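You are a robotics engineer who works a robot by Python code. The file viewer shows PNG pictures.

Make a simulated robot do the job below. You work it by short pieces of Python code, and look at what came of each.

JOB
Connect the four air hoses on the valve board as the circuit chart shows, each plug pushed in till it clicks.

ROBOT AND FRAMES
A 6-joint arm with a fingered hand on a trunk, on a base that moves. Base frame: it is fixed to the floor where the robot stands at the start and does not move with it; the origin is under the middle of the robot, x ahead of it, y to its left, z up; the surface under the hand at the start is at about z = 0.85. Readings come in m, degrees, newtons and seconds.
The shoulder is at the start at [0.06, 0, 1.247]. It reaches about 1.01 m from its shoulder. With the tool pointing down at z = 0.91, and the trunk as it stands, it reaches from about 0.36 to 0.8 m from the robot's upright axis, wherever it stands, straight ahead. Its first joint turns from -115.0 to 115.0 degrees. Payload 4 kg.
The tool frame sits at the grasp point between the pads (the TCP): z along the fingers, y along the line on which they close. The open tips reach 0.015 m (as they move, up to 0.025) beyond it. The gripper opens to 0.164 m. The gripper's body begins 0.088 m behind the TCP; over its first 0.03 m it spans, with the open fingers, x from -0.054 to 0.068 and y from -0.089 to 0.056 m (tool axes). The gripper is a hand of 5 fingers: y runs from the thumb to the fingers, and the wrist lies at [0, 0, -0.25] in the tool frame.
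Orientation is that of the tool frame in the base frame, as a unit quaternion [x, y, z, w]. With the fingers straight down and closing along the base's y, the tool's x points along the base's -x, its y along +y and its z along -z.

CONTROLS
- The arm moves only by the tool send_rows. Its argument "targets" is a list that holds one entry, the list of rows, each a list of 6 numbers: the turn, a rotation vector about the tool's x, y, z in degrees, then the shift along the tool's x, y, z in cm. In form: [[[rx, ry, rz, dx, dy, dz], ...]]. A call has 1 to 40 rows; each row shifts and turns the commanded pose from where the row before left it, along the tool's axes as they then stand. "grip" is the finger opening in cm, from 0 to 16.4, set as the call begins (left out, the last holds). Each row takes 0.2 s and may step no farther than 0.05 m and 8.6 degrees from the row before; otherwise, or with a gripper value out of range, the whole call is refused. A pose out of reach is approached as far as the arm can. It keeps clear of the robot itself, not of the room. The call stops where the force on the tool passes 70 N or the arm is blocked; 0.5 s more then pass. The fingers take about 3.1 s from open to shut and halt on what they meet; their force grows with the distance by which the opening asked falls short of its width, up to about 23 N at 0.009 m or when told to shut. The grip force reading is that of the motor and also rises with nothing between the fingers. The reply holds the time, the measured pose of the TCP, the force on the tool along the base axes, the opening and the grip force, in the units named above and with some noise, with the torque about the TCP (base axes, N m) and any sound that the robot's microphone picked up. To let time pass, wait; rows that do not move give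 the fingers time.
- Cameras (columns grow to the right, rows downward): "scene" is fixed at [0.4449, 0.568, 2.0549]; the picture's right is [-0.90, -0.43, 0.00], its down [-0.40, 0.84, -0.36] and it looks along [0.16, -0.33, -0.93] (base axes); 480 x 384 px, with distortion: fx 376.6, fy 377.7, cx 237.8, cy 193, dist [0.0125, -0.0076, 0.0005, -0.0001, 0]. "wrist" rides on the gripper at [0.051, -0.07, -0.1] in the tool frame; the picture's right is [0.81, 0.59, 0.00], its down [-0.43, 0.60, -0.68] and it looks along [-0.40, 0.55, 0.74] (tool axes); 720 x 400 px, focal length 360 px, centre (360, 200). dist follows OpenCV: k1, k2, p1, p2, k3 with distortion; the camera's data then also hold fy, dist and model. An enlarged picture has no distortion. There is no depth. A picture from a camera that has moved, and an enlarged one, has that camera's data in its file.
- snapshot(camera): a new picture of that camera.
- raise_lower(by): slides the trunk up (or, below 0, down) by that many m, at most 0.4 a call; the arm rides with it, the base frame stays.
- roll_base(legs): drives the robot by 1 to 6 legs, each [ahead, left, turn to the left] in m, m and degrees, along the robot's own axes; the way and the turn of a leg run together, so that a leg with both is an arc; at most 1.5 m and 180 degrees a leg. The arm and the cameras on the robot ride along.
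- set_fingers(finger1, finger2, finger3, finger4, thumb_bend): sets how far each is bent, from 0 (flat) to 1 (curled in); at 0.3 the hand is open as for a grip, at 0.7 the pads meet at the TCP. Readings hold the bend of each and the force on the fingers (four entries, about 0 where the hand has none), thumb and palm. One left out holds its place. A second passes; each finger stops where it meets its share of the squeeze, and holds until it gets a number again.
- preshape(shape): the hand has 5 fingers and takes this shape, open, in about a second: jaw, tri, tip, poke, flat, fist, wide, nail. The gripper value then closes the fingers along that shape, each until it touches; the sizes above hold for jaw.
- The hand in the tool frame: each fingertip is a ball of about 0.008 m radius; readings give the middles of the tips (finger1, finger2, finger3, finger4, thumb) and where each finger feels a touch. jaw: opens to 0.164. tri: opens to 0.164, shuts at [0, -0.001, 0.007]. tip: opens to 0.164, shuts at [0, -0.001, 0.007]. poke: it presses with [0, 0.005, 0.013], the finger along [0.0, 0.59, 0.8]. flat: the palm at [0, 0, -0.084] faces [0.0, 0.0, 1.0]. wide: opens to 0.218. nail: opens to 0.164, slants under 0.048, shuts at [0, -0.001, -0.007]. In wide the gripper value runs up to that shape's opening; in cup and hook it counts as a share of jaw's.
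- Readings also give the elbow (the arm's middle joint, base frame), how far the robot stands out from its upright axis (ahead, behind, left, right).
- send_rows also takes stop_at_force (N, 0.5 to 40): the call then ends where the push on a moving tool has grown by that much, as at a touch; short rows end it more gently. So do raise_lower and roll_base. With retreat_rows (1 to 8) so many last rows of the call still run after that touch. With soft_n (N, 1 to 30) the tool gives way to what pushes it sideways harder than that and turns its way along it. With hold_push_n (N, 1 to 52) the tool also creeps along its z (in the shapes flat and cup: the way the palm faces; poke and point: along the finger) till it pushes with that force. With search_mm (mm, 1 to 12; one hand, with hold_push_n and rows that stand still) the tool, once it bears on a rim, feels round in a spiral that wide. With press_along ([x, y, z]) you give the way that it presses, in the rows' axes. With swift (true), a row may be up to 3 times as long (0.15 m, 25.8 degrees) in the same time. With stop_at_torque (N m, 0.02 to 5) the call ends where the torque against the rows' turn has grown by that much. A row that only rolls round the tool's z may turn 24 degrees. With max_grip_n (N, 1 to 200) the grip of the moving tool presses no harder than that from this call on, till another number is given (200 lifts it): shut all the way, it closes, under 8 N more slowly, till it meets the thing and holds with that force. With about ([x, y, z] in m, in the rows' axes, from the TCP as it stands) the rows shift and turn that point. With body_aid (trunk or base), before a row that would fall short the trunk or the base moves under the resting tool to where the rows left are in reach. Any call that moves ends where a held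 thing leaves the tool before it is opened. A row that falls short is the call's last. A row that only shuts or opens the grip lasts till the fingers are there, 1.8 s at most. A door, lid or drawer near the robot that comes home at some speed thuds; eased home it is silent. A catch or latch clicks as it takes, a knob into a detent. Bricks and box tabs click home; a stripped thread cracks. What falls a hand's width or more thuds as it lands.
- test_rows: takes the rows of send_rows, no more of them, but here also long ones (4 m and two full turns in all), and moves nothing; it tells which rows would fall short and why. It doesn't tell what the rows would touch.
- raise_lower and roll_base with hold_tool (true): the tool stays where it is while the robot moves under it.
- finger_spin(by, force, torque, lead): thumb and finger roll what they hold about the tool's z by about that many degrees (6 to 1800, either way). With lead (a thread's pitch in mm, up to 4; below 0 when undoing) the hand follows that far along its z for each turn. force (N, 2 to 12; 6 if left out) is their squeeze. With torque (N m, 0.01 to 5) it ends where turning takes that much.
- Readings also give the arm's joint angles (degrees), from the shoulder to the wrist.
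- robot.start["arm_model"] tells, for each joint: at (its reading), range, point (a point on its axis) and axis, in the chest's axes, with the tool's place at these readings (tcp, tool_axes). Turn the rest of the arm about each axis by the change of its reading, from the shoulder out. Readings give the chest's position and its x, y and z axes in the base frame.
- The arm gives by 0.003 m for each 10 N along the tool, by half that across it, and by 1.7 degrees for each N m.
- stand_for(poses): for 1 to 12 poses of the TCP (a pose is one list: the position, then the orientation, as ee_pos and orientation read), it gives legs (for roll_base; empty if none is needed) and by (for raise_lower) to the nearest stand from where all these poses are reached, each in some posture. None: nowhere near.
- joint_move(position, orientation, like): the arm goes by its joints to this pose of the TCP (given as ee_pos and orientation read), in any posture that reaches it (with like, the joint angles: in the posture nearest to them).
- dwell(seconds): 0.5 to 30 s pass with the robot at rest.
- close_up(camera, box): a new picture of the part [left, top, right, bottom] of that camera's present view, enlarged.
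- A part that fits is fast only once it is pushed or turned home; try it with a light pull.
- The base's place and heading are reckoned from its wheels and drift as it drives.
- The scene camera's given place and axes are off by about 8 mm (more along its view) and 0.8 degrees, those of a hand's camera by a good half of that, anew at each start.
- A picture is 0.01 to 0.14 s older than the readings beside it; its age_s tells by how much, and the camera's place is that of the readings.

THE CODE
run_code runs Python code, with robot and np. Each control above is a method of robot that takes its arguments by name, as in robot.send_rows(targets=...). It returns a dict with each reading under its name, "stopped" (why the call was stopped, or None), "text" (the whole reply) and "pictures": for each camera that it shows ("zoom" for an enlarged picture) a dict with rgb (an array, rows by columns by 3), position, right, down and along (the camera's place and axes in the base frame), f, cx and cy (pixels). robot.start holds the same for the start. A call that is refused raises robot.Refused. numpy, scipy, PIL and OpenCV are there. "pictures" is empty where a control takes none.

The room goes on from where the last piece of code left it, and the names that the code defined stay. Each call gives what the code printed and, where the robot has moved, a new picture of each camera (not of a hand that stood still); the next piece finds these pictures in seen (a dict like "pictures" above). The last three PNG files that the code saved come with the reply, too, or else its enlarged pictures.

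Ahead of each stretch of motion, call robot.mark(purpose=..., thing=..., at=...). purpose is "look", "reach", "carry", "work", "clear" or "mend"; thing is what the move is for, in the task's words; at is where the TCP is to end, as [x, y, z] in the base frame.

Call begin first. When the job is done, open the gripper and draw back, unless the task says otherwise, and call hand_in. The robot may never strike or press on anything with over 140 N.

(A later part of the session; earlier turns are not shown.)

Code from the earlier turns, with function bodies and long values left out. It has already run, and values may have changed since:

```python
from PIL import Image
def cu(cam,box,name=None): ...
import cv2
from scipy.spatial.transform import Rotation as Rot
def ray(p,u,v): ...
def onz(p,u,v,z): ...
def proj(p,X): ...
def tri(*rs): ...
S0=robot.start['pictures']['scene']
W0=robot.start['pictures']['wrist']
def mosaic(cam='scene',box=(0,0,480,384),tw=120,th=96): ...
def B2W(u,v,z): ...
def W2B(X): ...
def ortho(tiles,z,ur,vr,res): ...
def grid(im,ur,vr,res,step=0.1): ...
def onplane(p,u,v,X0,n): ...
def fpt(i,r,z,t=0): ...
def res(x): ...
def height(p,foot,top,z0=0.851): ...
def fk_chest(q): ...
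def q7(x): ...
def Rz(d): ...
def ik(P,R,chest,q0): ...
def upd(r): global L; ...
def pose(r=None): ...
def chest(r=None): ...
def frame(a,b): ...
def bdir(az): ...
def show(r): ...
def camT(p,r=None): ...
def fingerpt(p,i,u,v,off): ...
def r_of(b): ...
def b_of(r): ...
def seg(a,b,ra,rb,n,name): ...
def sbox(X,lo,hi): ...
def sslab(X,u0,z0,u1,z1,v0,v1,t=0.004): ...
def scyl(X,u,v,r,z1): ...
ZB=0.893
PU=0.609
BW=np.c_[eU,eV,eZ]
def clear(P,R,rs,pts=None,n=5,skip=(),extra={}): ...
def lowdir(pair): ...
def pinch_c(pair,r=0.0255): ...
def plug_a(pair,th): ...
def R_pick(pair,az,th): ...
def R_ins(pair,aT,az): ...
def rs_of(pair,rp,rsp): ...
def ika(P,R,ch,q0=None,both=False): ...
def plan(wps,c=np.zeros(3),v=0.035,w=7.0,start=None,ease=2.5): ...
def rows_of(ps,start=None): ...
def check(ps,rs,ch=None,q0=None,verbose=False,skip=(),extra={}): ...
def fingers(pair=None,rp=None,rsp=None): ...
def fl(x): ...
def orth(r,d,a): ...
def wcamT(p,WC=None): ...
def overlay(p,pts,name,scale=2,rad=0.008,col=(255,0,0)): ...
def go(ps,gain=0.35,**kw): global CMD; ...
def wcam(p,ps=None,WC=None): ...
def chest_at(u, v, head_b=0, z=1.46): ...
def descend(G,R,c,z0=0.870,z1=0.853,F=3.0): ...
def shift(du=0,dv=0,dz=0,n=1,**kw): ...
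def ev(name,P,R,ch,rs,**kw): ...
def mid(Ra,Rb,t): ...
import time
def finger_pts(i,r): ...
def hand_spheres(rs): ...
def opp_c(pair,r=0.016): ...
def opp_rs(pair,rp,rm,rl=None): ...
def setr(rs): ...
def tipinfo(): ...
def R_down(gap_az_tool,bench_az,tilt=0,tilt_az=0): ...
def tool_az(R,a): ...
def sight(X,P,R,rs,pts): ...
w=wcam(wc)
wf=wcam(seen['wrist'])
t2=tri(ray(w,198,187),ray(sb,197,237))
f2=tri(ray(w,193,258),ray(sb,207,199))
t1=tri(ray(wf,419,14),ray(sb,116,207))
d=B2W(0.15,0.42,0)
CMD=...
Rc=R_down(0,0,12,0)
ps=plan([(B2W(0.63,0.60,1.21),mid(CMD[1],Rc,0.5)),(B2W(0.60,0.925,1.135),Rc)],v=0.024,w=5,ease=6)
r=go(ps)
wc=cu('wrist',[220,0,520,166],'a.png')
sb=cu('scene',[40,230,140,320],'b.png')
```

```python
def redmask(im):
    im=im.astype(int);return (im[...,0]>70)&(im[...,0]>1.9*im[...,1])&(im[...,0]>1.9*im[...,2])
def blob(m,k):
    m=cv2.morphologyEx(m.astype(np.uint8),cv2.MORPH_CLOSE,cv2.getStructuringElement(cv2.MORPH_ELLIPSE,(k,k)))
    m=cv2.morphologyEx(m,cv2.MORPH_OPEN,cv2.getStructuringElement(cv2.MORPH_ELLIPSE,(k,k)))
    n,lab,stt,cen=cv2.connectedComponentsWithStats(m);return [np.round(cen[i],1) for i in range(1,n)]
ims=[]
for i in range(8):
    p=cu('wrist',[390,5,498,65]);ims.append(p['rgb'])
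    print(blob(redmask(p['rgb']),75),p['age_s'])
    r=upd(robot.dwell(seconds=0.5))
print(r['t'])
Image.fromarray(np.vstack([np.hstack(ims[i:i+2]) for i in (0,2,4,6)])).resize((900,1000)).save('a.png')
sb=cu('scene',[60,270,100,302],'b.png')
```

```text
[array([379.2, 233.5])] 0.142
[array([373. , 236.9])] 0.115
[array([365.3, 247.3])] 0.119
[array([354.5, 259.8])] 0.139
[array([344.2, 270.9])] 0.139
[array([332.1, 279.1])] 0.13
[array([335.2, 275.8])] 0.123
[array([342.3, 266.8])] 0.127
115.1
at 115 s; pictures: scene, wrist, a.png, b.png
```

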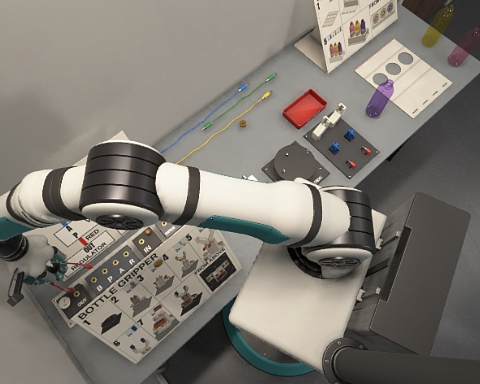

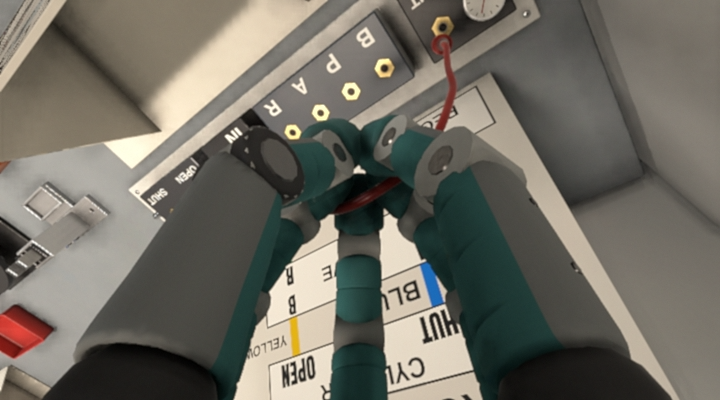

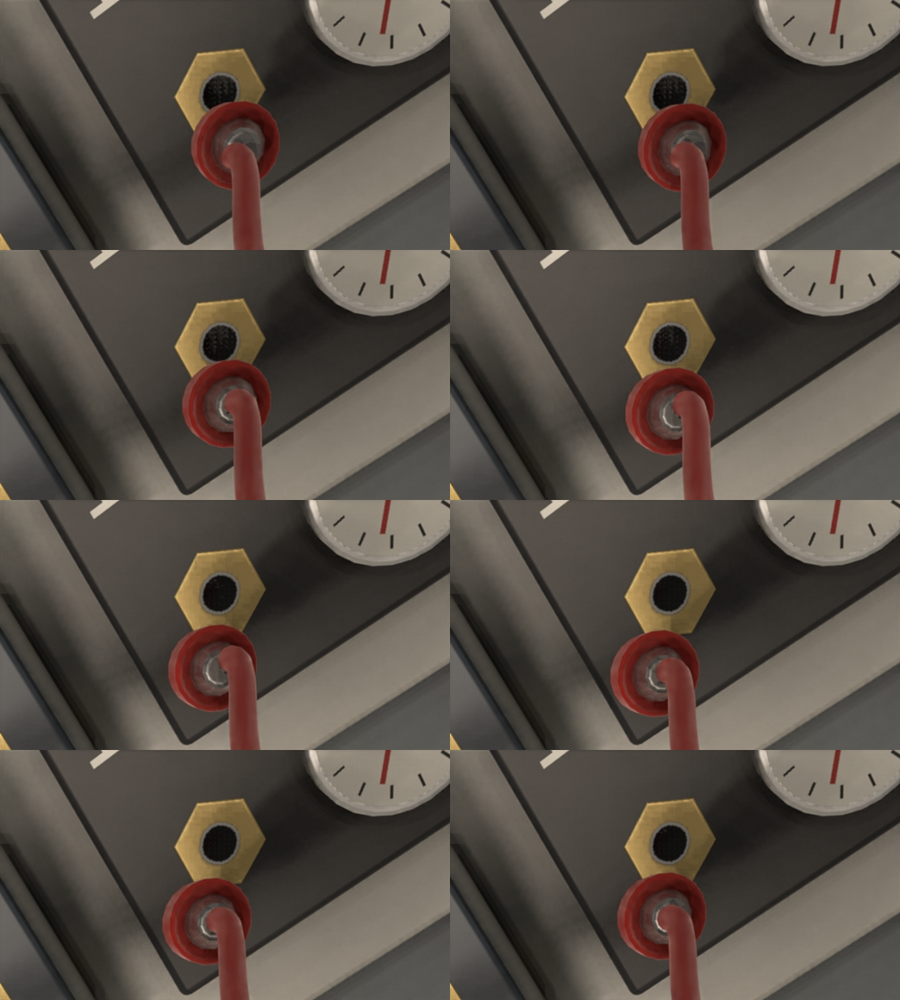

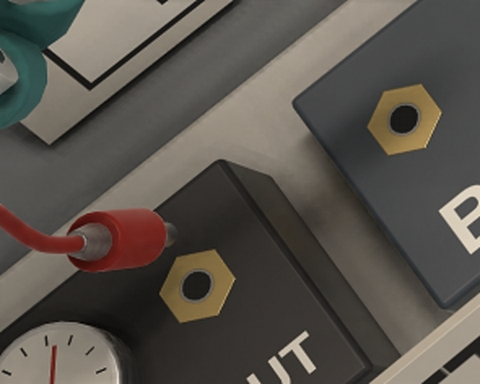

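```python
def hole_px(p,guess,rad=None):
    g=cv2.GaussianBlur(p['rgb'].astype(np.float32).mean(2),(0,0),1.0)
    rad=rad or int(0.0062*p['f']/np.linalg.norm(p['position']-B2W(PU,0.8,ZB)))
    c=np.array(guess,float)
    yy,xx=np.mgrid[:g.shape[0],:g.shape[1]]
    for _ in range(5):
        m=(xx-c[0])**2+(yy-c[1])**2<rad**2
        v=g[m];thr=(np.percentile(v,8)+np.percentile(v,85))/2
        d=m&(g<thr);c=np.array([xx[d].mean(),yy[d].mean()])
    return c
def aim(p,px,H):
    o,d=ray(p,*px);e=(H-o)/np.linalg.norm(H-o);Q=Rot.from_rotvec(np.cross(d,e)).as_matrix();q=dict(p)
    for k in ('right','down','along'): q[k]=Q@p[k]
    return q
def watch(wbox,sbox_,n,mask=redmask,kw=75,ks=33,dt=0.13):
    A=[];B=[];ia=[];ib=[]
    for i in range(n):
        p=cu('wrist',wbox);q=cu('scene',sbox_);ia.append(p);ib.append(q)
        a=blob(mask(p['rgb']),kw);b=blob(mask(q['rgb']),ks)
        if len(a)==1:A.append(a[0])
        if len(b)==1:B.append(b[0])
        time.sleep(dt)
    return np.array(A),np.array(B),ia,ib
t0=time.time()
A,B,ia,ib=watch([390,5,498,65],[60,270,100,302],14)
print(time.time()-t0);print(A.T,B.T)
hs=hole_px(ib[-1],(197,285),26);hw=hole_px(ia[-1],(352,146),45);print(hs,hw)
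HOUT=onz(ib[-1],*hs,ZB);print(W2B(HOUT),W2B(onz(wcam(ia[-1]),*hw,ZB)))
```

```text
19.673561573028564
[[348.6 348.6 348.6 348.5 348.6 348.6 348.6 348.7 348.6 348.7 348.6 348.8 348.6 348.5]
 [262.6 262.8 262.8 262.6 262.7 262.8 262.8 263.1 262.8 262.7 262.8 262.8 262.7 262.7]] [[114.2 114.3 114.2 114.2 114.2 114.2 114.2 114.2 114.1 114.2 114.2 114.2 114.2 114.2]
 [240.3 240.3 240.4 240.3 240.3 240.3 240.3 240.3 240.3 240.3 240.2 240.3 240.3 240.3]]
[196.0309 285.4059] [351.2625 149.3075]
[0.6117 0.9682 0.893 ] [0.6066 0.9736 0.893 ]
at 115 s; pictures: 221_zoom.png, 222_zoom.png, 223_zoom.png
```

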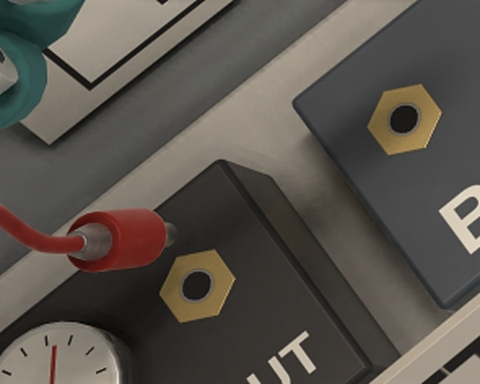

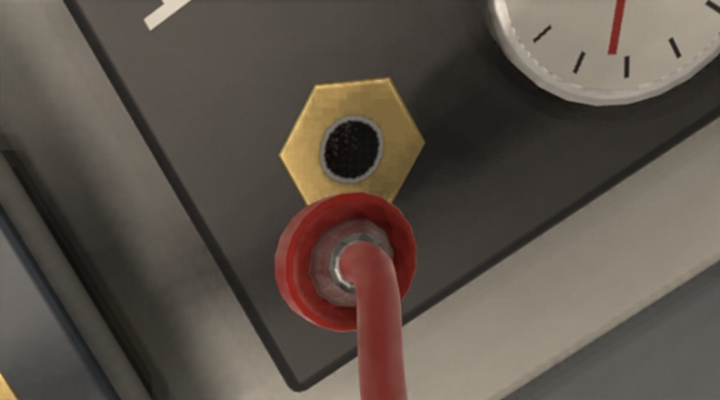

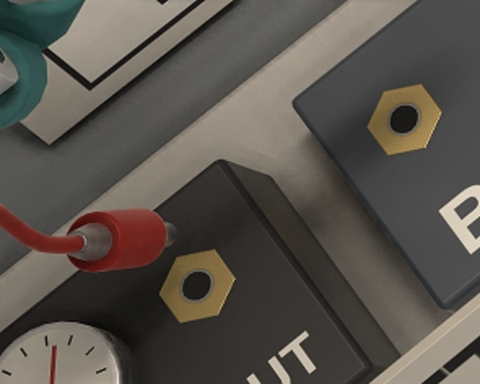

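```python
def relcams(pw,ps_,hw,hs):
    H=onz(ps_,*hs,ZB);w=wcam(pw);Hw=onz(w,*hw,ZB);w=dict(w);w['position']=w['position']+(H-Hw);return w,ps_,H
w,s,H=relcams(ia[-1],ib[-1],hw,hs)
def rel(a,b): X,e=tri(ray(w,*a),ray(s,*b));return np.round(W2B(X-H)*1000,1),e[0]
print('body',rel(A[-1],B[-1]),'ferrule end',rel((358,261),(83,244)))
print('tip from the scene ray at heights',[np.round(W2B(onz(s,171,233,z)-H)*1000,1) for z in (0.915,0.92,0.925,0.93)])
print('view dirs',ray(w,*A[-1])[1]@BW,ray(s,*B[-1])[1]@BW)
print('mean shift',np.round(W2B(onz(w,355,257,0.955)-onz(w,*A[-1],0.955))*1000,1))
```

```text
body (array([ 0.9, -5.2, 58.6]), 0.0004) ferrule end (array([-2.1, -3.9, 77.3]), 0.0003)
tip from the scene ray at heights [array([ 6.8, -7.5, 22. ]), array([ 4.9, -8.6, 27. ]), array([ 3. , -9.8, 32. ]), array([  1.2, -11. ,  37. ])]
view dirs [ 0.1822 -0.026  -0.9829] [ 0.347   0.2212 -0.9114]
mean shift [-0.1  0.9  0. ]
at 115 s; pictures: none, as the robot has not moved
```

```python
def ease(du=0,dv=0,dz=0,n=8,R=None,**kw):
    d=B2W(du,dv,dz);s=(1-np.cos(np.pi*np.arange(1,n+1)/n))/2
    return go([(CMD[0]+d*t,CMD[1] if R is None else mid(CMD[1],R,min(t,1))) for t in s],gain=0,**kw)
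robot.mark(purpose='carry',thing='red hose plug into OUT',at=fl(CMD[0]+B2W(-0.005,0.007,-0.04)))
ease(-0.0052,0.0071,-0.024,n=8)
def boxat(cam_p,X,wd,ht):
    c=proj(cam_p,X);H,W=cam_p['rgb'].shape[:2]
    l=int(np.clip(round(c[0]-wd/2),0,W-wd));t=int(np.clip(round(c[1]-ht/2),0,H-ht));return [l,t,l+wd,t+ht]
ODO=B2W(0.6066-0.6117,0.9736-0.9682,0)
def look(H,name=('a.png','b.png'),wd=108,sd=40,up=0.015):
    pw=cu('wrist',boxat(wcam(W0),H+ODO+[0,0,up],wd,int(wd*5/9)),name[0]);ps_=cu('scene',boxat(S0,H+[0,0,up],sd,int(sd*0.8)),name[1]);return pw,ps_
pw,ps_=look(HOUT)
```

```text
t 117.7 stopped None B [0.5946 0.9338 1.1104] F [0.2, 1.1, 0.0] T [0.01, 0.0, 0.0] q [-25.8, 58.7, 0.0, 72.8, 10.6, 57.0, 41.7]
  bend [0.68, 0.68, 0.68, 0.68, 0.7] ff [0.0, 0.0, 0.1, 0.0, 0.0, 0.0] gap 0.0 gf 0.1 {}
  meas-cmd mm [-0.   1.  -0.2] deg [-0.15  0.09 -0.21]
at 118 s; pictures: scene, wrist, a.png, b.png
```

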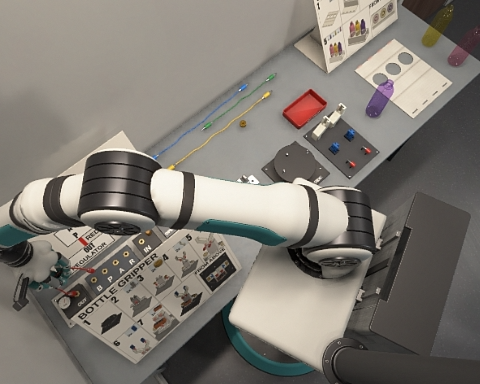

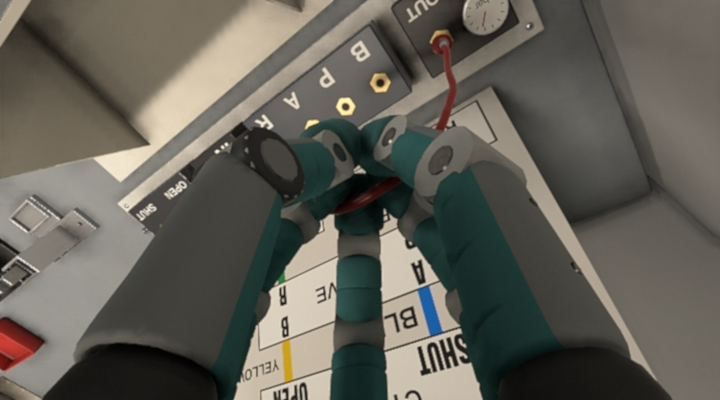

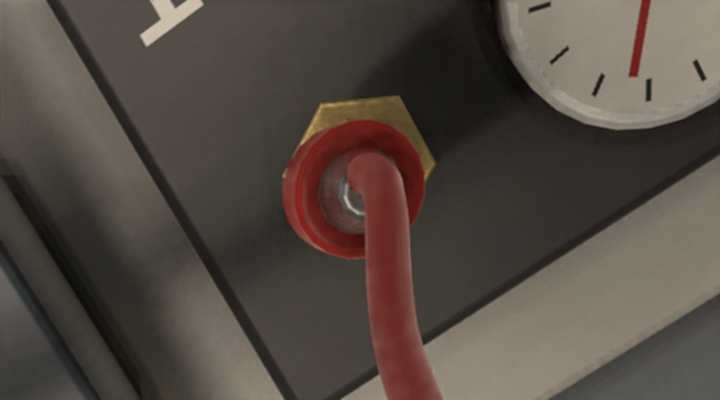

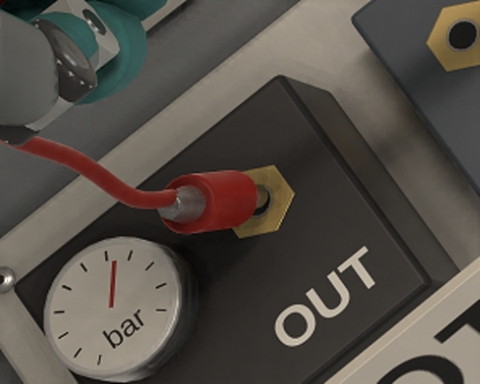

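```python
shift(du=-0.0005,dz=-0.008,n=12,gain=0)
pw,ps_=look(HOUT)
```

```text
t 120.8 stopped None B [0.5943 0.9336 1.1021] F [-1.0, 0.3, -0.3] T [0.0, 0.01, 0.02] q [-25.9, 59.7, 0.0, 72.4, 10.7, 56.5, 41.6]
  bend [0.68, 0.68, 0.68, 0.68, 0.7] ff [0.1, 0.1, 0.0, 0.0, 0.1, 0.0] gap 0.0 gf 0.0 {}
  meas-cmd mm [ 0.2  0.7 -0.5] deg [-0.15  0.09 -0.21]
at 121 s; pictures: scene, wrist, a.png, b.png
```

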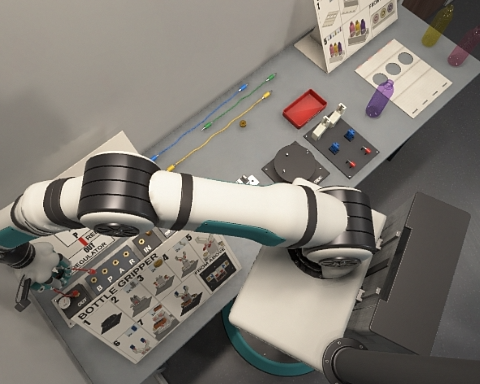

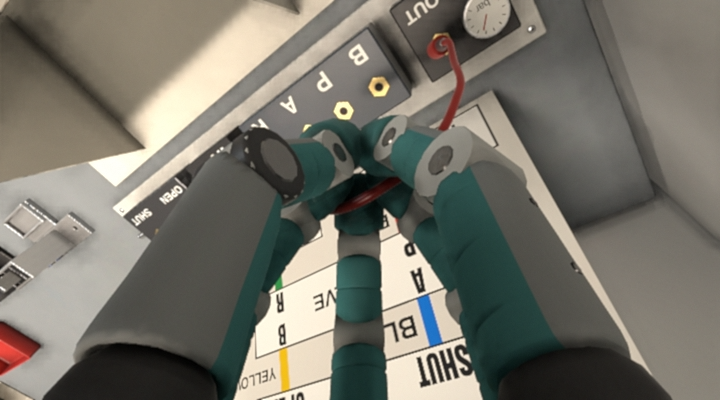

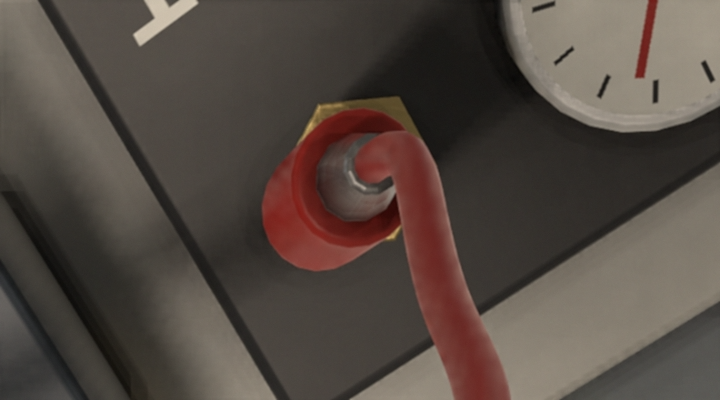

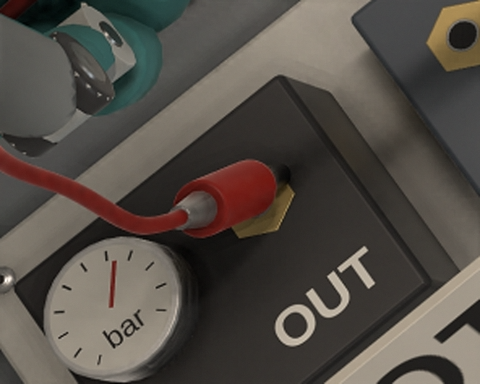

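```python
print('tip',np.round(W2B(onz(ps_,282,173,ZB+0.0005)-HOUT)*1000,1),'hole px',proj(ps_,HOUT))
shift(du=-0.0005,dv=0.001,dz=0.004,n=8,gain=0)
pw,ps_=look(HOUT)
```

```text
tip [ 1.4 -8.8  0.5] hole px [255.879  201.7574]
t 123.3 stopped None B [0.5928 0.9332 1.1059] F [0.1, 0.0, -0.8] T [0.02, -0.02, 0.01] q [-25.9, 59.0, 0.0, 73.0, 10.7, 56.6, 41.7]
  bend [0.68, 0.68, 0.68, 0.68, 0.7] ff [0.0, 0.0, 0.1, 0.0, 0.1, 0.1] gap 0.0 gf 0.0 {}
  meas-cmd mm [-0.8 -0.7 -0.7] deg [-0.15  0.09 -0.21]
at 124 s; pictures: scene, wrist, a.png, b.png
```

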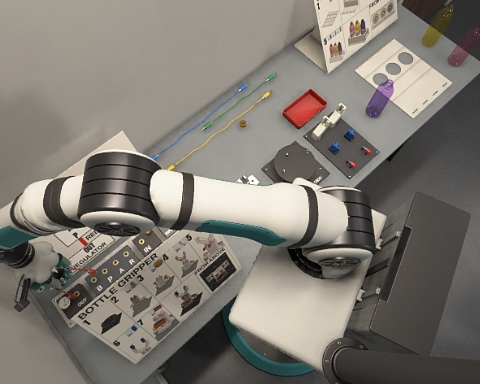

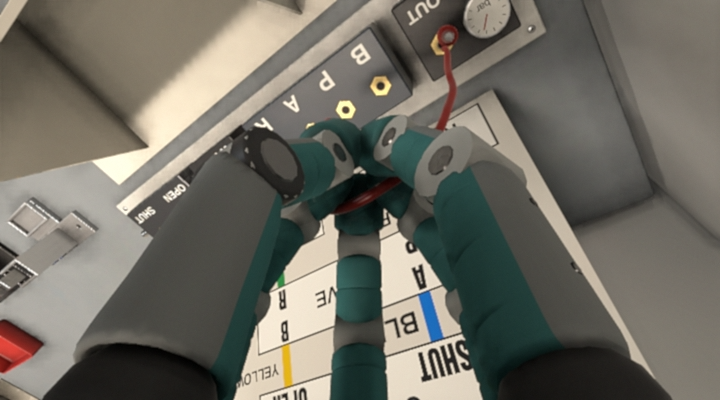

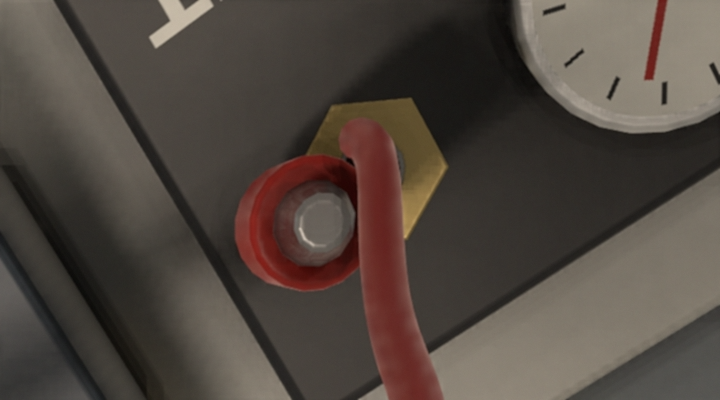

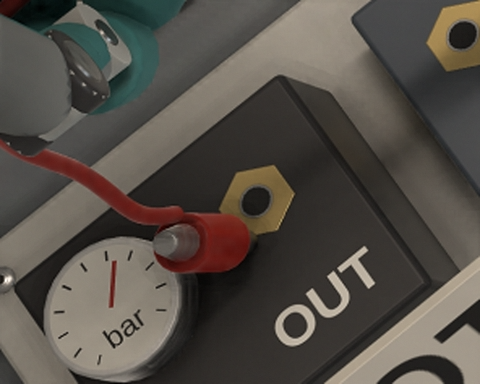

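```python
def track(H,n,mask=redmask,kw=85,zc=0.033,dts=(0.5,0.6,0.7,0.8,0.55,0.65,0.75),keep=None):
    out=[]
    for i in range(n):
        r=upd(robot.dwell(seconds=dts[i%len(dts)]))
        p=cu('wrist',boxat(wcam(W0),H+ODO+[0,0,0.015],108,60));b=blob(mask(p['rgb']),kw)
        if keep is not None: keep.append(p)
        if len(b)==1: out.append(np.r_[r['t']-p['age_s'],b[0]])
    return np.array(out),p
K=[];T,p=track(HOUT,20,keep=K)
print(np.round(T,2))
Image.fromarray(np.vstack([np.hstack([k['rgb'][50:330,200:520] for k in K[i:i+5]]) for i in (0,5,10,15)])).resize((1200,840)).save('a.png')
```

```text
[[127.68 348.    67.5 ]
 [129.76 382.5  277.7 ]
 [130.98 339.6  102.6 ]
 [131.98 318.1   85.8 ]
 [133.06 366.1  327.2 ]
 [134.27 368.4   74.8 ]
 [135.19 331.1   78.4 ]
 [136.08 332.1   83.8 ]
 [137.06 320.9  227.8 ]
 [138.37 387.4  171.9 ]
 [139.27 348.9  125.2 ]
 [140.37 318.9  118.1 ]
 [141.57 373.3  202.1 ]
 [142.56 358.7  200.3 ]
 [143.46 394.3  366.9 ]
 [144.47 409.3  236.8 ]
 [145.56 299.7  188.9 ]
 [146.77 347.7  286.8 ]
 [147.78 358.6  264.6 ]]
at 148 s; pictures: scene, wrist, a.png
```

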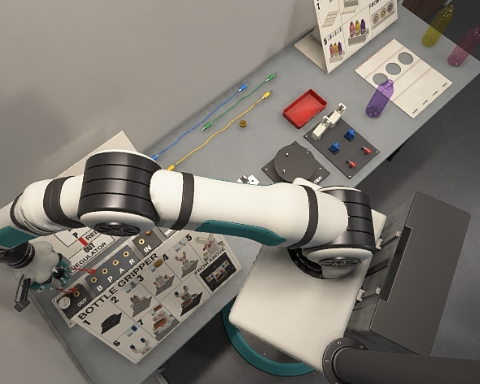

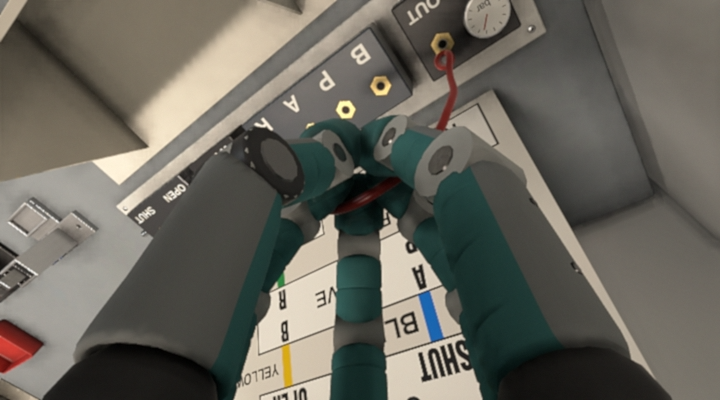

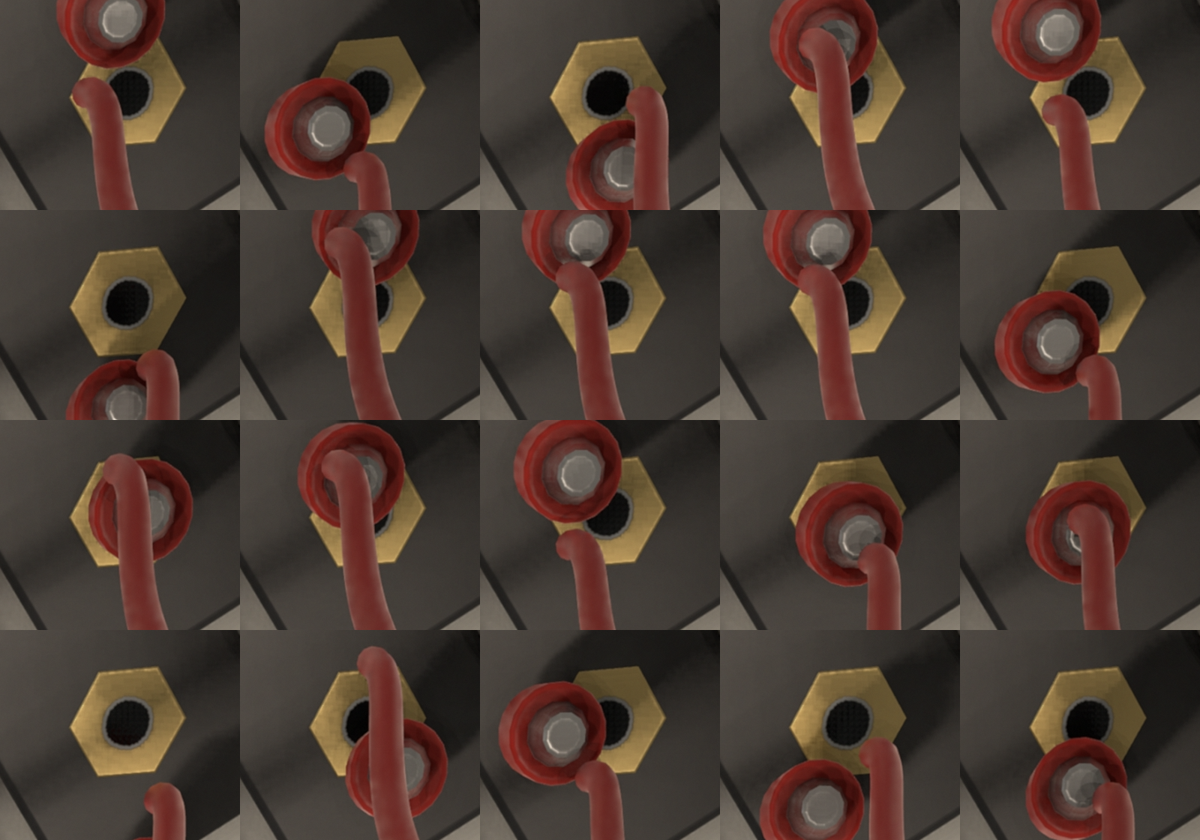

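```python
w=wcam(K[-1]);hw=hole_px(K[15],(371,173),45);print(hw)
Hw=onz(w,*hw,ZB);print(W2B(Hw))
XY=np.array([W2B(onz(w,x,y,ZB+0.032)-Hw)[:2]*1000 for _,x,y in T]);print(np.round(XY.T,1))
best=[]
for f in np.arange(0.8,2.0,0.002):
    M=np.c_[np.ones(len(T)),np.cos(2*np.pi*f*T[:,0]),np.sin(2*np.pi*f*T[:,0])]
    s,res,_,_=np.linalg.lstsq(M,XY,rcond=None);best.append((np.sqrt(res.sum()/len(T)),f,s[0],np.hypot(s[1],s[2])))
for b in sorted(best,key=lambda b:b[0])[:4]: print(b)
a=K[14];print('tilt sample',W2B(onz(w,361,203,ZB+0.032)-Hw),ray(w,361,203)[1]@BW)
Image.fromarray(K[13]['rgb']).save('a.png');Image.fromarray(K[18]['rgb']).save('b.png')
```

```text
[369.6809 173.6214]
[0.6072 0.9757 0.893 ]
[[-16.8   4.7 -14.2 -17.1   8.5 -14.9 -16.9 -16.4  -3.9  -5.  -11.6 -14.1  -3.   -4.1  14.2   2.5  -8.9   3.4   2. ]
 [  4.1  -3.3   1.6   0.5  -7.5   5.6   2.1   1.9  -6.4   2.5   1.3  -1.   -0.3  -1.5  -6.9   1.3  -6.4  -7.   -4.9]]
(np.float64(6.931023064804691), np.float64(1.1680000000000004), array([-5.7831, -1.5679]), array([9.2043, 3.1438]))
(np.float64(6.9432094400177), np.float64(1.1700000000000004), array([-5.6301, -1.6664]), array([9.1889, 3.3157]))
(np.float64(6.947617870263538), np.float64(1.1660000000000004), array([-5.9242, -1.4776]), array([9.214 , 2.9513]))
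(np.float64(6.984940414548398), np.float64(1.1720000000000004), array([-5.4702, -1.7689]), array([9.1635, 3.4561]))
tilt sample [-0.0037 -0.0015  0.032 ] [ 0.1887 -0.0328 -0.9815]
at 148 s; pictures: a.png, b.png
```

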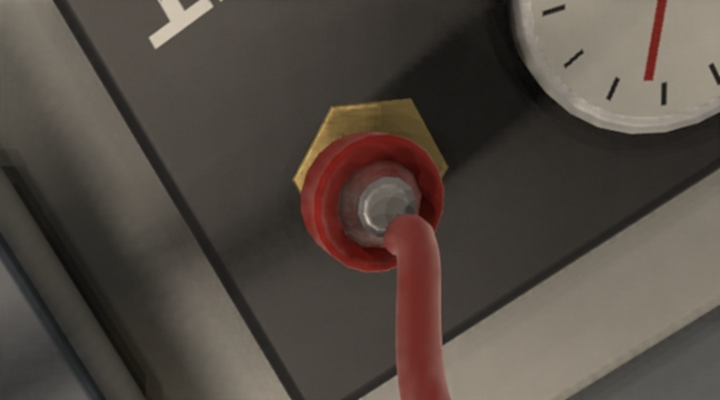

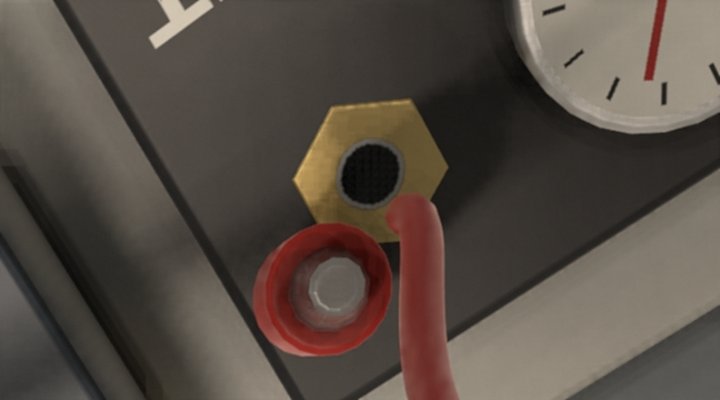

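```python
P0_=CMD[0].copy()
ps=[(P0_+B2W(-0.0005*min(1,(i+1)/8),0.0035*min(1,(i+1)/8),-0.0028*(i+1)/28),CMD[1]) for i in range(28)]
go(ps,gain=0)
pw,ps_=look(HOUT)
```

```text
t 157.0 stopped None B [0.5935 0.9381 1.1033] F [-0.1, -0.4, -1.2] T [0.0, 0.01, -0.01] q [-26.1, 59.8, 0.0, 71.8, 10.7, 56.9, 41.9]
  bend [0.68, 0.68, 0.68, 0.68, 0.7] ff [0.0, 0.0, 0.0, 0.1, 0.0, 0.0] gap 0.0 gf 0.1 {}
  meas-cmd mm [ 0.4  0.8 -0.6] deg [-0.15  0.09 -0.21]
at 157 s; pictures: scene, wrist, a.png, b.png
```

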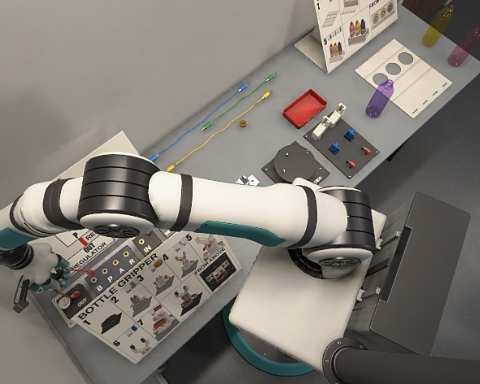

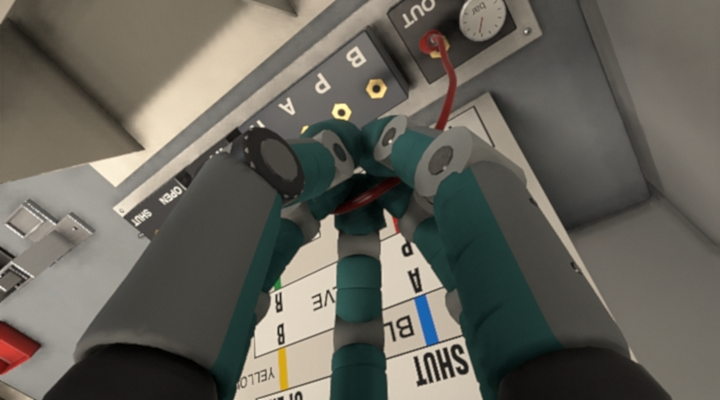

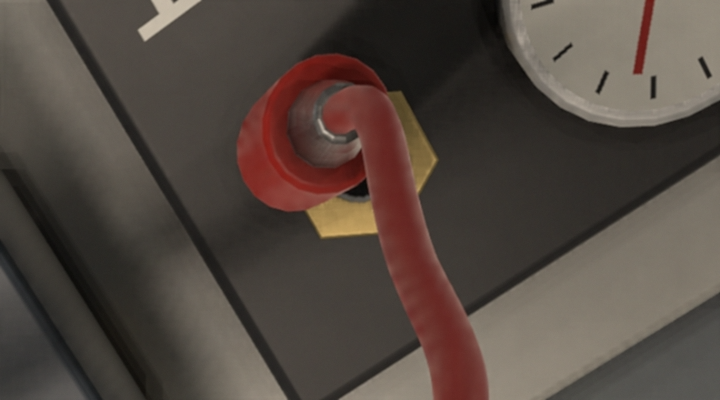

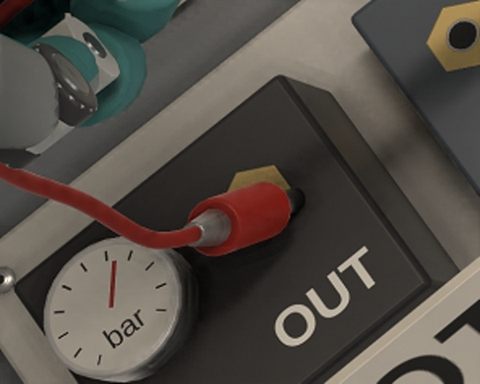

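```python
print('tip',np.round(W2B(onz(ps_,296,201,ZB+0.0005)-HOUT)*1000,1))
a=cu('wrist',[325,70,397,125],'a.png')
b=cu('scene',[88,262,108,278],'b.png')
c_=cu('scene',[66,280,86,296],'c.png')
```

```text
tip [-6.7 -7.6  0.5]
at 157 s; pictures: a.png, b.png, c.png
```

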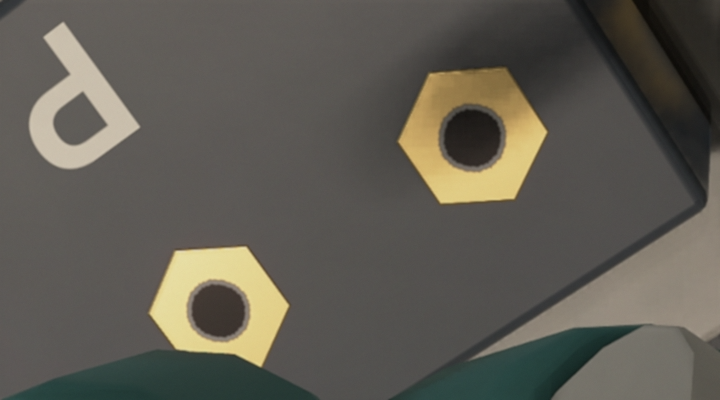

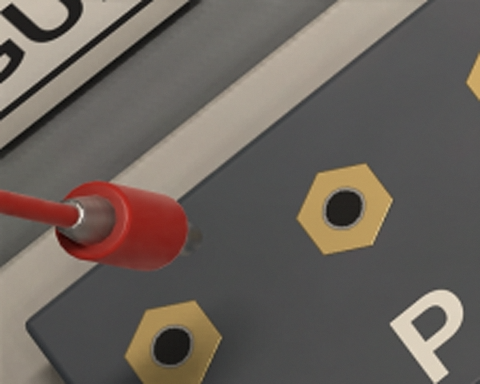

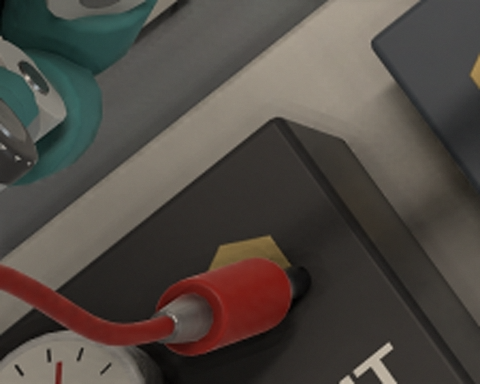

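```python
ims=[]
for i in range(3):
    shift(du=0.004,dv=0.0045,n=5,gain=0)
    pw,ps_=look(HOUT,('w.png','s.png'));ims.append((pw,ps_))
def strip(ims,name='a.png'):
    Image.fromarray(np.vstack([np.hstack([a['rgb'][8:392,120:600],b['rgb']]) for a,b in ims])).save(name)
import os
for f in ('w.png','s.png'): os.remove(f)
strip(ims)
```

```text
t 158.6 stopped None B [0.5973 0.9414 1.1042] F [-1.0, -0.5, -1.1] T [-0.03, 0.0, -0.01] q [-26.1, 60.6, 0.0, 70.1, 10.6, 57.8, 42.1]
  bend [0.68, 0.68, 0.68, 0.68, 0.7] ff [0.0, 0.1, 0.0, 0.0, 0.0, 0.0] gap 0.0 gf 0.0 {}
  meas-cmd mm [ 0.2 -0.4  0.4] deg [-0.15  0.09 -0.21]
t 160.4 stopped None B [0.6027 0.9465 1.1022] F [0.2, 0.1, -0.5] T [-0.02, -0.03, -0.01] q [-26.1, 61.7, 0.0, 68.1, 10.5, 58.7, 42.3]
  bend [0.68, 0.68, 0.68, 0.68, 0.7] ff [0.1, 0.0, 0.1, 0.0, 0.1, 0.0] gap 0.0 gf 0.1 {}
  meas-cmd mm [ 1.6  0.2 -1.6] deg [-0.15  0.09 -0.21]
t 161.7 stopped None B [0.6057 0.9505 1.1042] F [0.1, 0.3, -0.5] T [0.0, -0.01, -0.02] q [-26.2, 62.6, 0.0, 66.2, 10.4, 59.7, 42.6]
  bend [0.68, 0.68, 0.68, 0.68, 0.7] ff [0.1, 0.1, 0.0, 0.1, 0.0, 0.0] gap 0.0 gf 0.0 {}
  meas-cmd mm [ 0.6 -0.3  0.4] deg [-0.15  0.09 -0.21]
at 162 s; pictures: scene, wrist, a.png
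```

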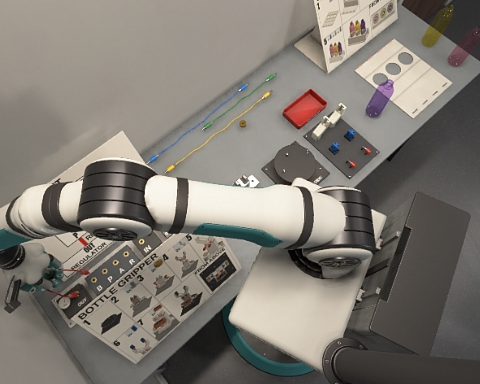

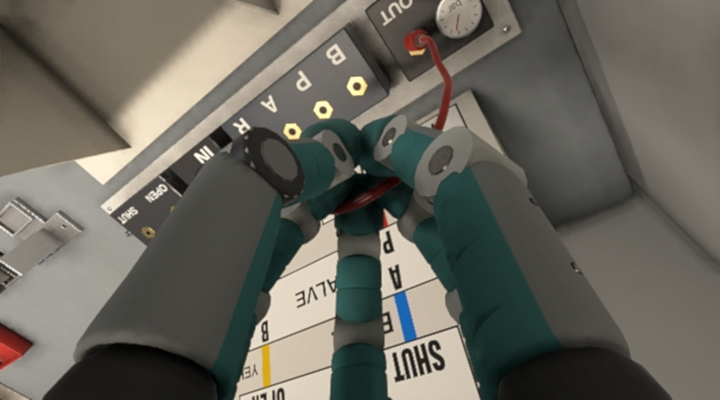

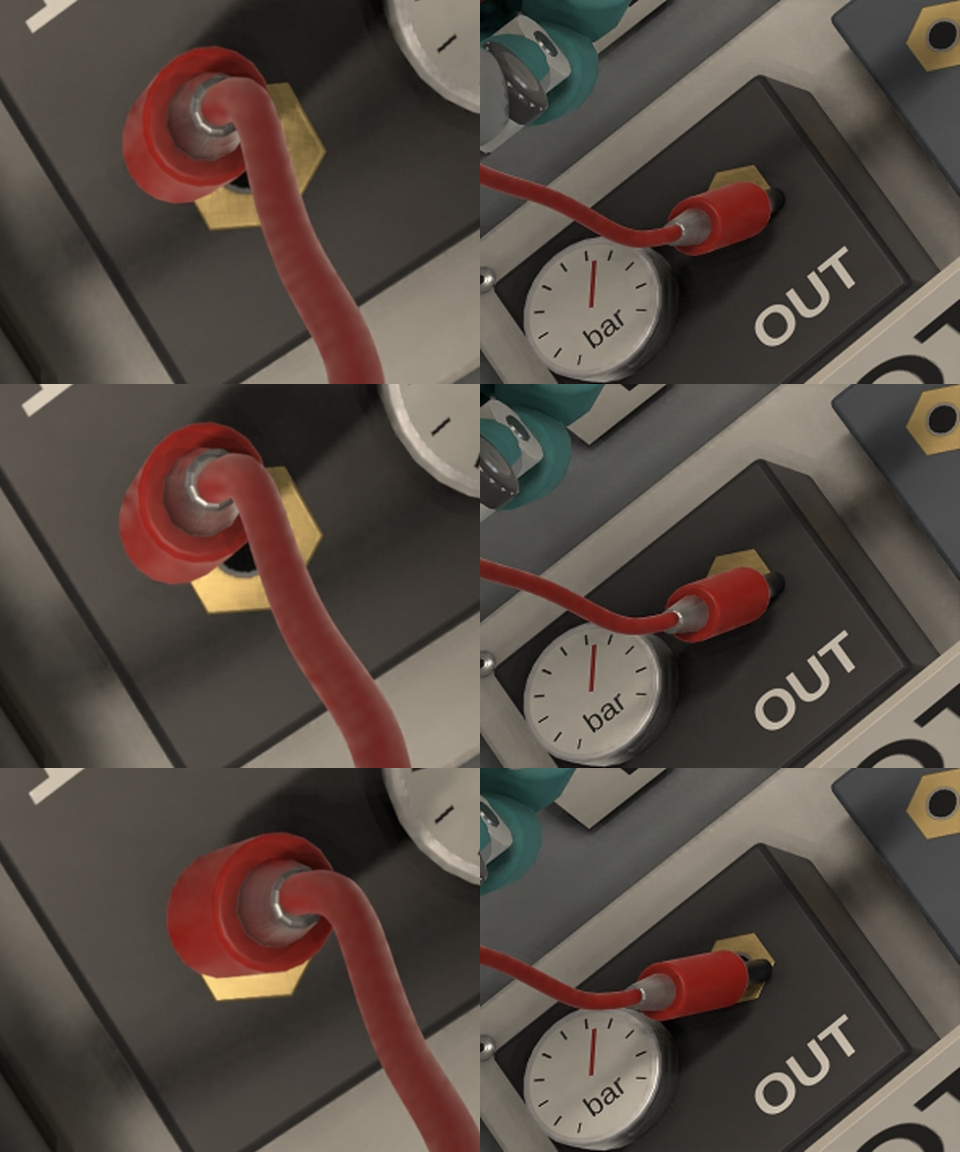

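```python
def look2(H,**kw):
    r=look(H,(None,None),**kw);return r
ims=[]
for i in range(2):
    shift(du=0.0022,dv=0.0024,dz=-0.0002,n=3,gain=0)
    ims.append(look2(HOUT))
strip(ims)
```

```text
t 163.0 stopped None B [0.6063 0.9542 1.1027] F [-0.9, 0.0, 0.0] T [0.0, 0.0, -0.02] q [-26.2, 63.1, 0.0, 65.5, 10.4, 59.9, 42.6]
  bend [0.68, 0.68, 0.68, 0.68, 0.7] ff [0.0, 0.0, 0.1, 0.0, 0.0, 0.0] gap 0.0 gf 0.1 {}
  meas-cmd mm [-1.   0.9 -1. ] deg [-0.15  0.09 -0.21]
t 164.1 stopped None B [0.6108 0.9567 1.1027] F [-0.1, 0.6, 1.2] T [-0.05, -0.01, 0.02] q [-26.1, 63.8, 0.0, 64.0, 10.3, 60.6, 42.7]
  bend [0.68, 0.68, 0.68, 0.68, 0.7] ff [0.1, 0.0, 0.0, 0.0, 0.1, 0.0] gap 0.0 gf 0.1 {}
  meas-cmd mm [ 1.3  1.1 -0.8] deg [-0.15  0.09 -0.21]
at 164 s; pictures: scene, wrist, a.png
```

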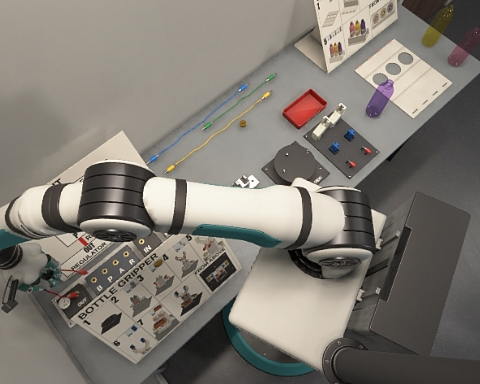

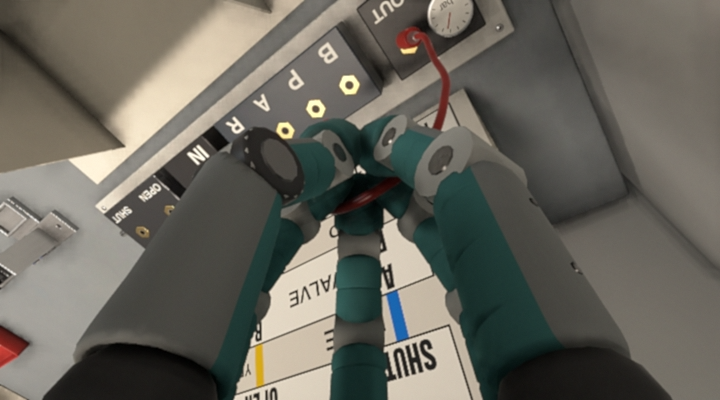

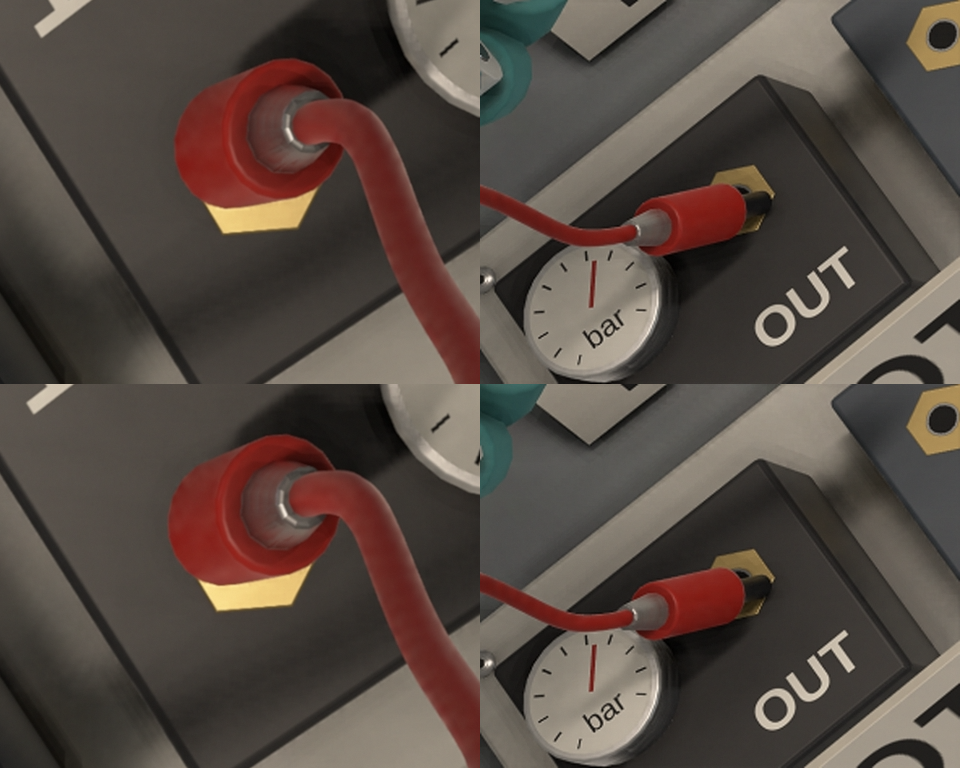

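```python
def tip_look(H):
    return cu('scene',boxat(S0,H+[0,0,0.008],20,16))
ims=[]
for i in range(2):
    shift(du=0.002,dv=0.002,n=3,gain=0)
    ims.append((look2(HOUT)[0],tip_look(HOUT)))
strip(ims)
```

```text
t 166.6 stopped None B [0.6108 0.9579 1.1032] F [-0.3, -0.5, 0.5] T [-0.02, 0.03, -0.01] q [-26.2, 64.3, 0.0, 63.0, 10.2, 61.1, 42.9]
  bend [0.68, 0.68, 0.68, 0.68, 0.7] ff [0.0, 0.1, 0.0, 0.1, 0.0, 0.0] gap 0.0 gf 0.0 {}
  meas-cmd mm [-0.7  0.3 -0.3] deg [-0.15  0.09 -0.21]
t 167.9 stopped None B [0.6145 0.9579 1.1023] F [-0.8, 0.4, -1.8] T [0.04, 0.01, 0.02] q [-26.0, 64.8, 0.0, 62.2, 10.2, 61.5, 42.8]
  bend [0.68, 0.68, 0.68, 0.68, 0.7] ff [0.0, 0.1, 0.1, 0.0, 0.0, 0.1] gap 0.0 gf 0.0 {}
  meas-cmd mm [ 1.  -1.7 -1.1] deg [-0.15  0.09 -0.21]
at 168 s; pictures: scene, wrist, a.png
```

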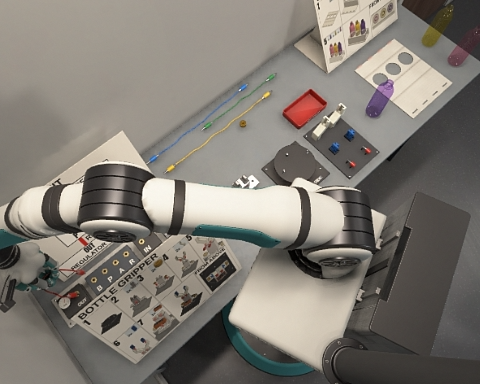

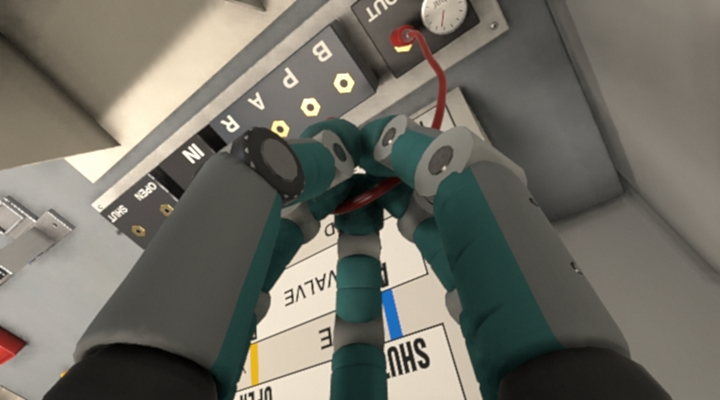

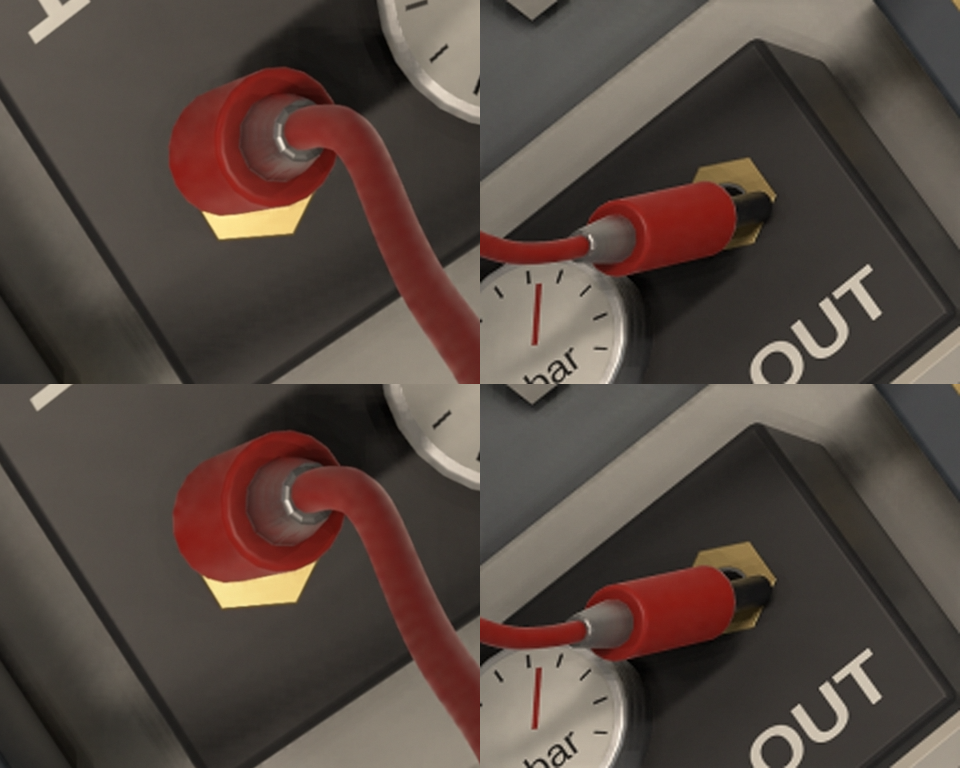

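```python
def region(p,H,r=0.011):
    c=proj(p,H);R_=int(r*p['f']/1.25);x,y=int(c[0]),int(c[1]);return p['rgb'][y-R_:y+R_,x+int(R_*0.25):x+R_].astype(float)
ref=region(ims[-1][1],HOUT);ims=[]
for i in range(4):
    shift(du=0.0014,dv=0.0014,n=2,gain=0)
    q=tip_look(HOUT);ims.append((look2(HOUT)[0],q))
    d=np.abs(cv2.GaussianBlur(region(q,HOUT)-ref,(0,0),2)).max();print('change',d)
    if d>45: break
strip(ims[-2:])
```

```text
t 169.0 stopped None B [0.6168 0.9601 1.102 ] F [0.8, 0.2, -1.0] T [-0.01, 0.01, -0.04] q [-26.0, 65.1, 0.0, 61.5, 10.2, 61.8, 42.9]
  bend [0.68, 0.68, 0.68, 0.68, 0.7] ff [0.0, 0.0, 0.0, 0.0, 0.0, 0.0] gap 0.0 gf 0.1 {}
  meas-cmd mm [ 1.9 -1.  -1.4] deg [-0.15  0.09 -0.21]
change 3.5657896560144677
t 169.8 stopped None B [0.6156 0.9615 1.1011] F [0.0, -0.2, -0.2] T [-0.02, 0.04, -0.04] q [-26.1, 65.4, 0.0, 60.9, 10.1, 62.1, 43.0]
  bend [0.68, 0.68, 0.68, 0.68, 0.7] ff [0.0, 0.1, 0.0, 0.1, 0.0, 0.0] gap 0.0 gf 0.1 {}
  meas-cmd mm [-0.7 -0.9 -2.4] deg [-0.15  0.09 -0.21]
change 4.272649772859889
t 170.7 stopped None B [0.6185 0.9633 1.1044] F [-0.5, -0.1, -0.6] T [0.02, 0.03, -0.01] q [-26.1, 65.9, 0.0, 59.8, 10.1, 62.7, 43.1]
  bend [0.68, 0.68, 0.68, 0.68, 0.7] ff [0.0, 0.1, 0.0, 0.0, 0.0, 0.1] gap 0.0 gf 0.2 {}
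  meas-cmd mm [ 0.8 -0.6  1. ] deg [-0.08  0.18 -0.22]
change 18.497018925650128
t 171.8 stopped None B [0.6207 0.9643 1.102 ] F [-0.9, 0.0, -0.5] T [0.02, 0.01, 0.01] q [-26.0, 66.3, 0.0, 59.3, 10.1, 62.9, 43.1]
  bend [0.68, 0.68, 0.68, 0.68, 0.7] ff [0.1, 0.1, 0.0, 0.0, 0.0, 0.0] gap 0.0 gf 0.1 {}
  meas-cmd mm [ 1.6 -0.9 -1.4] deg [-0.15  0.09 -0.21]
change 11.978946239468426
at 172 s; pictures: scene, wrist, a.png
```

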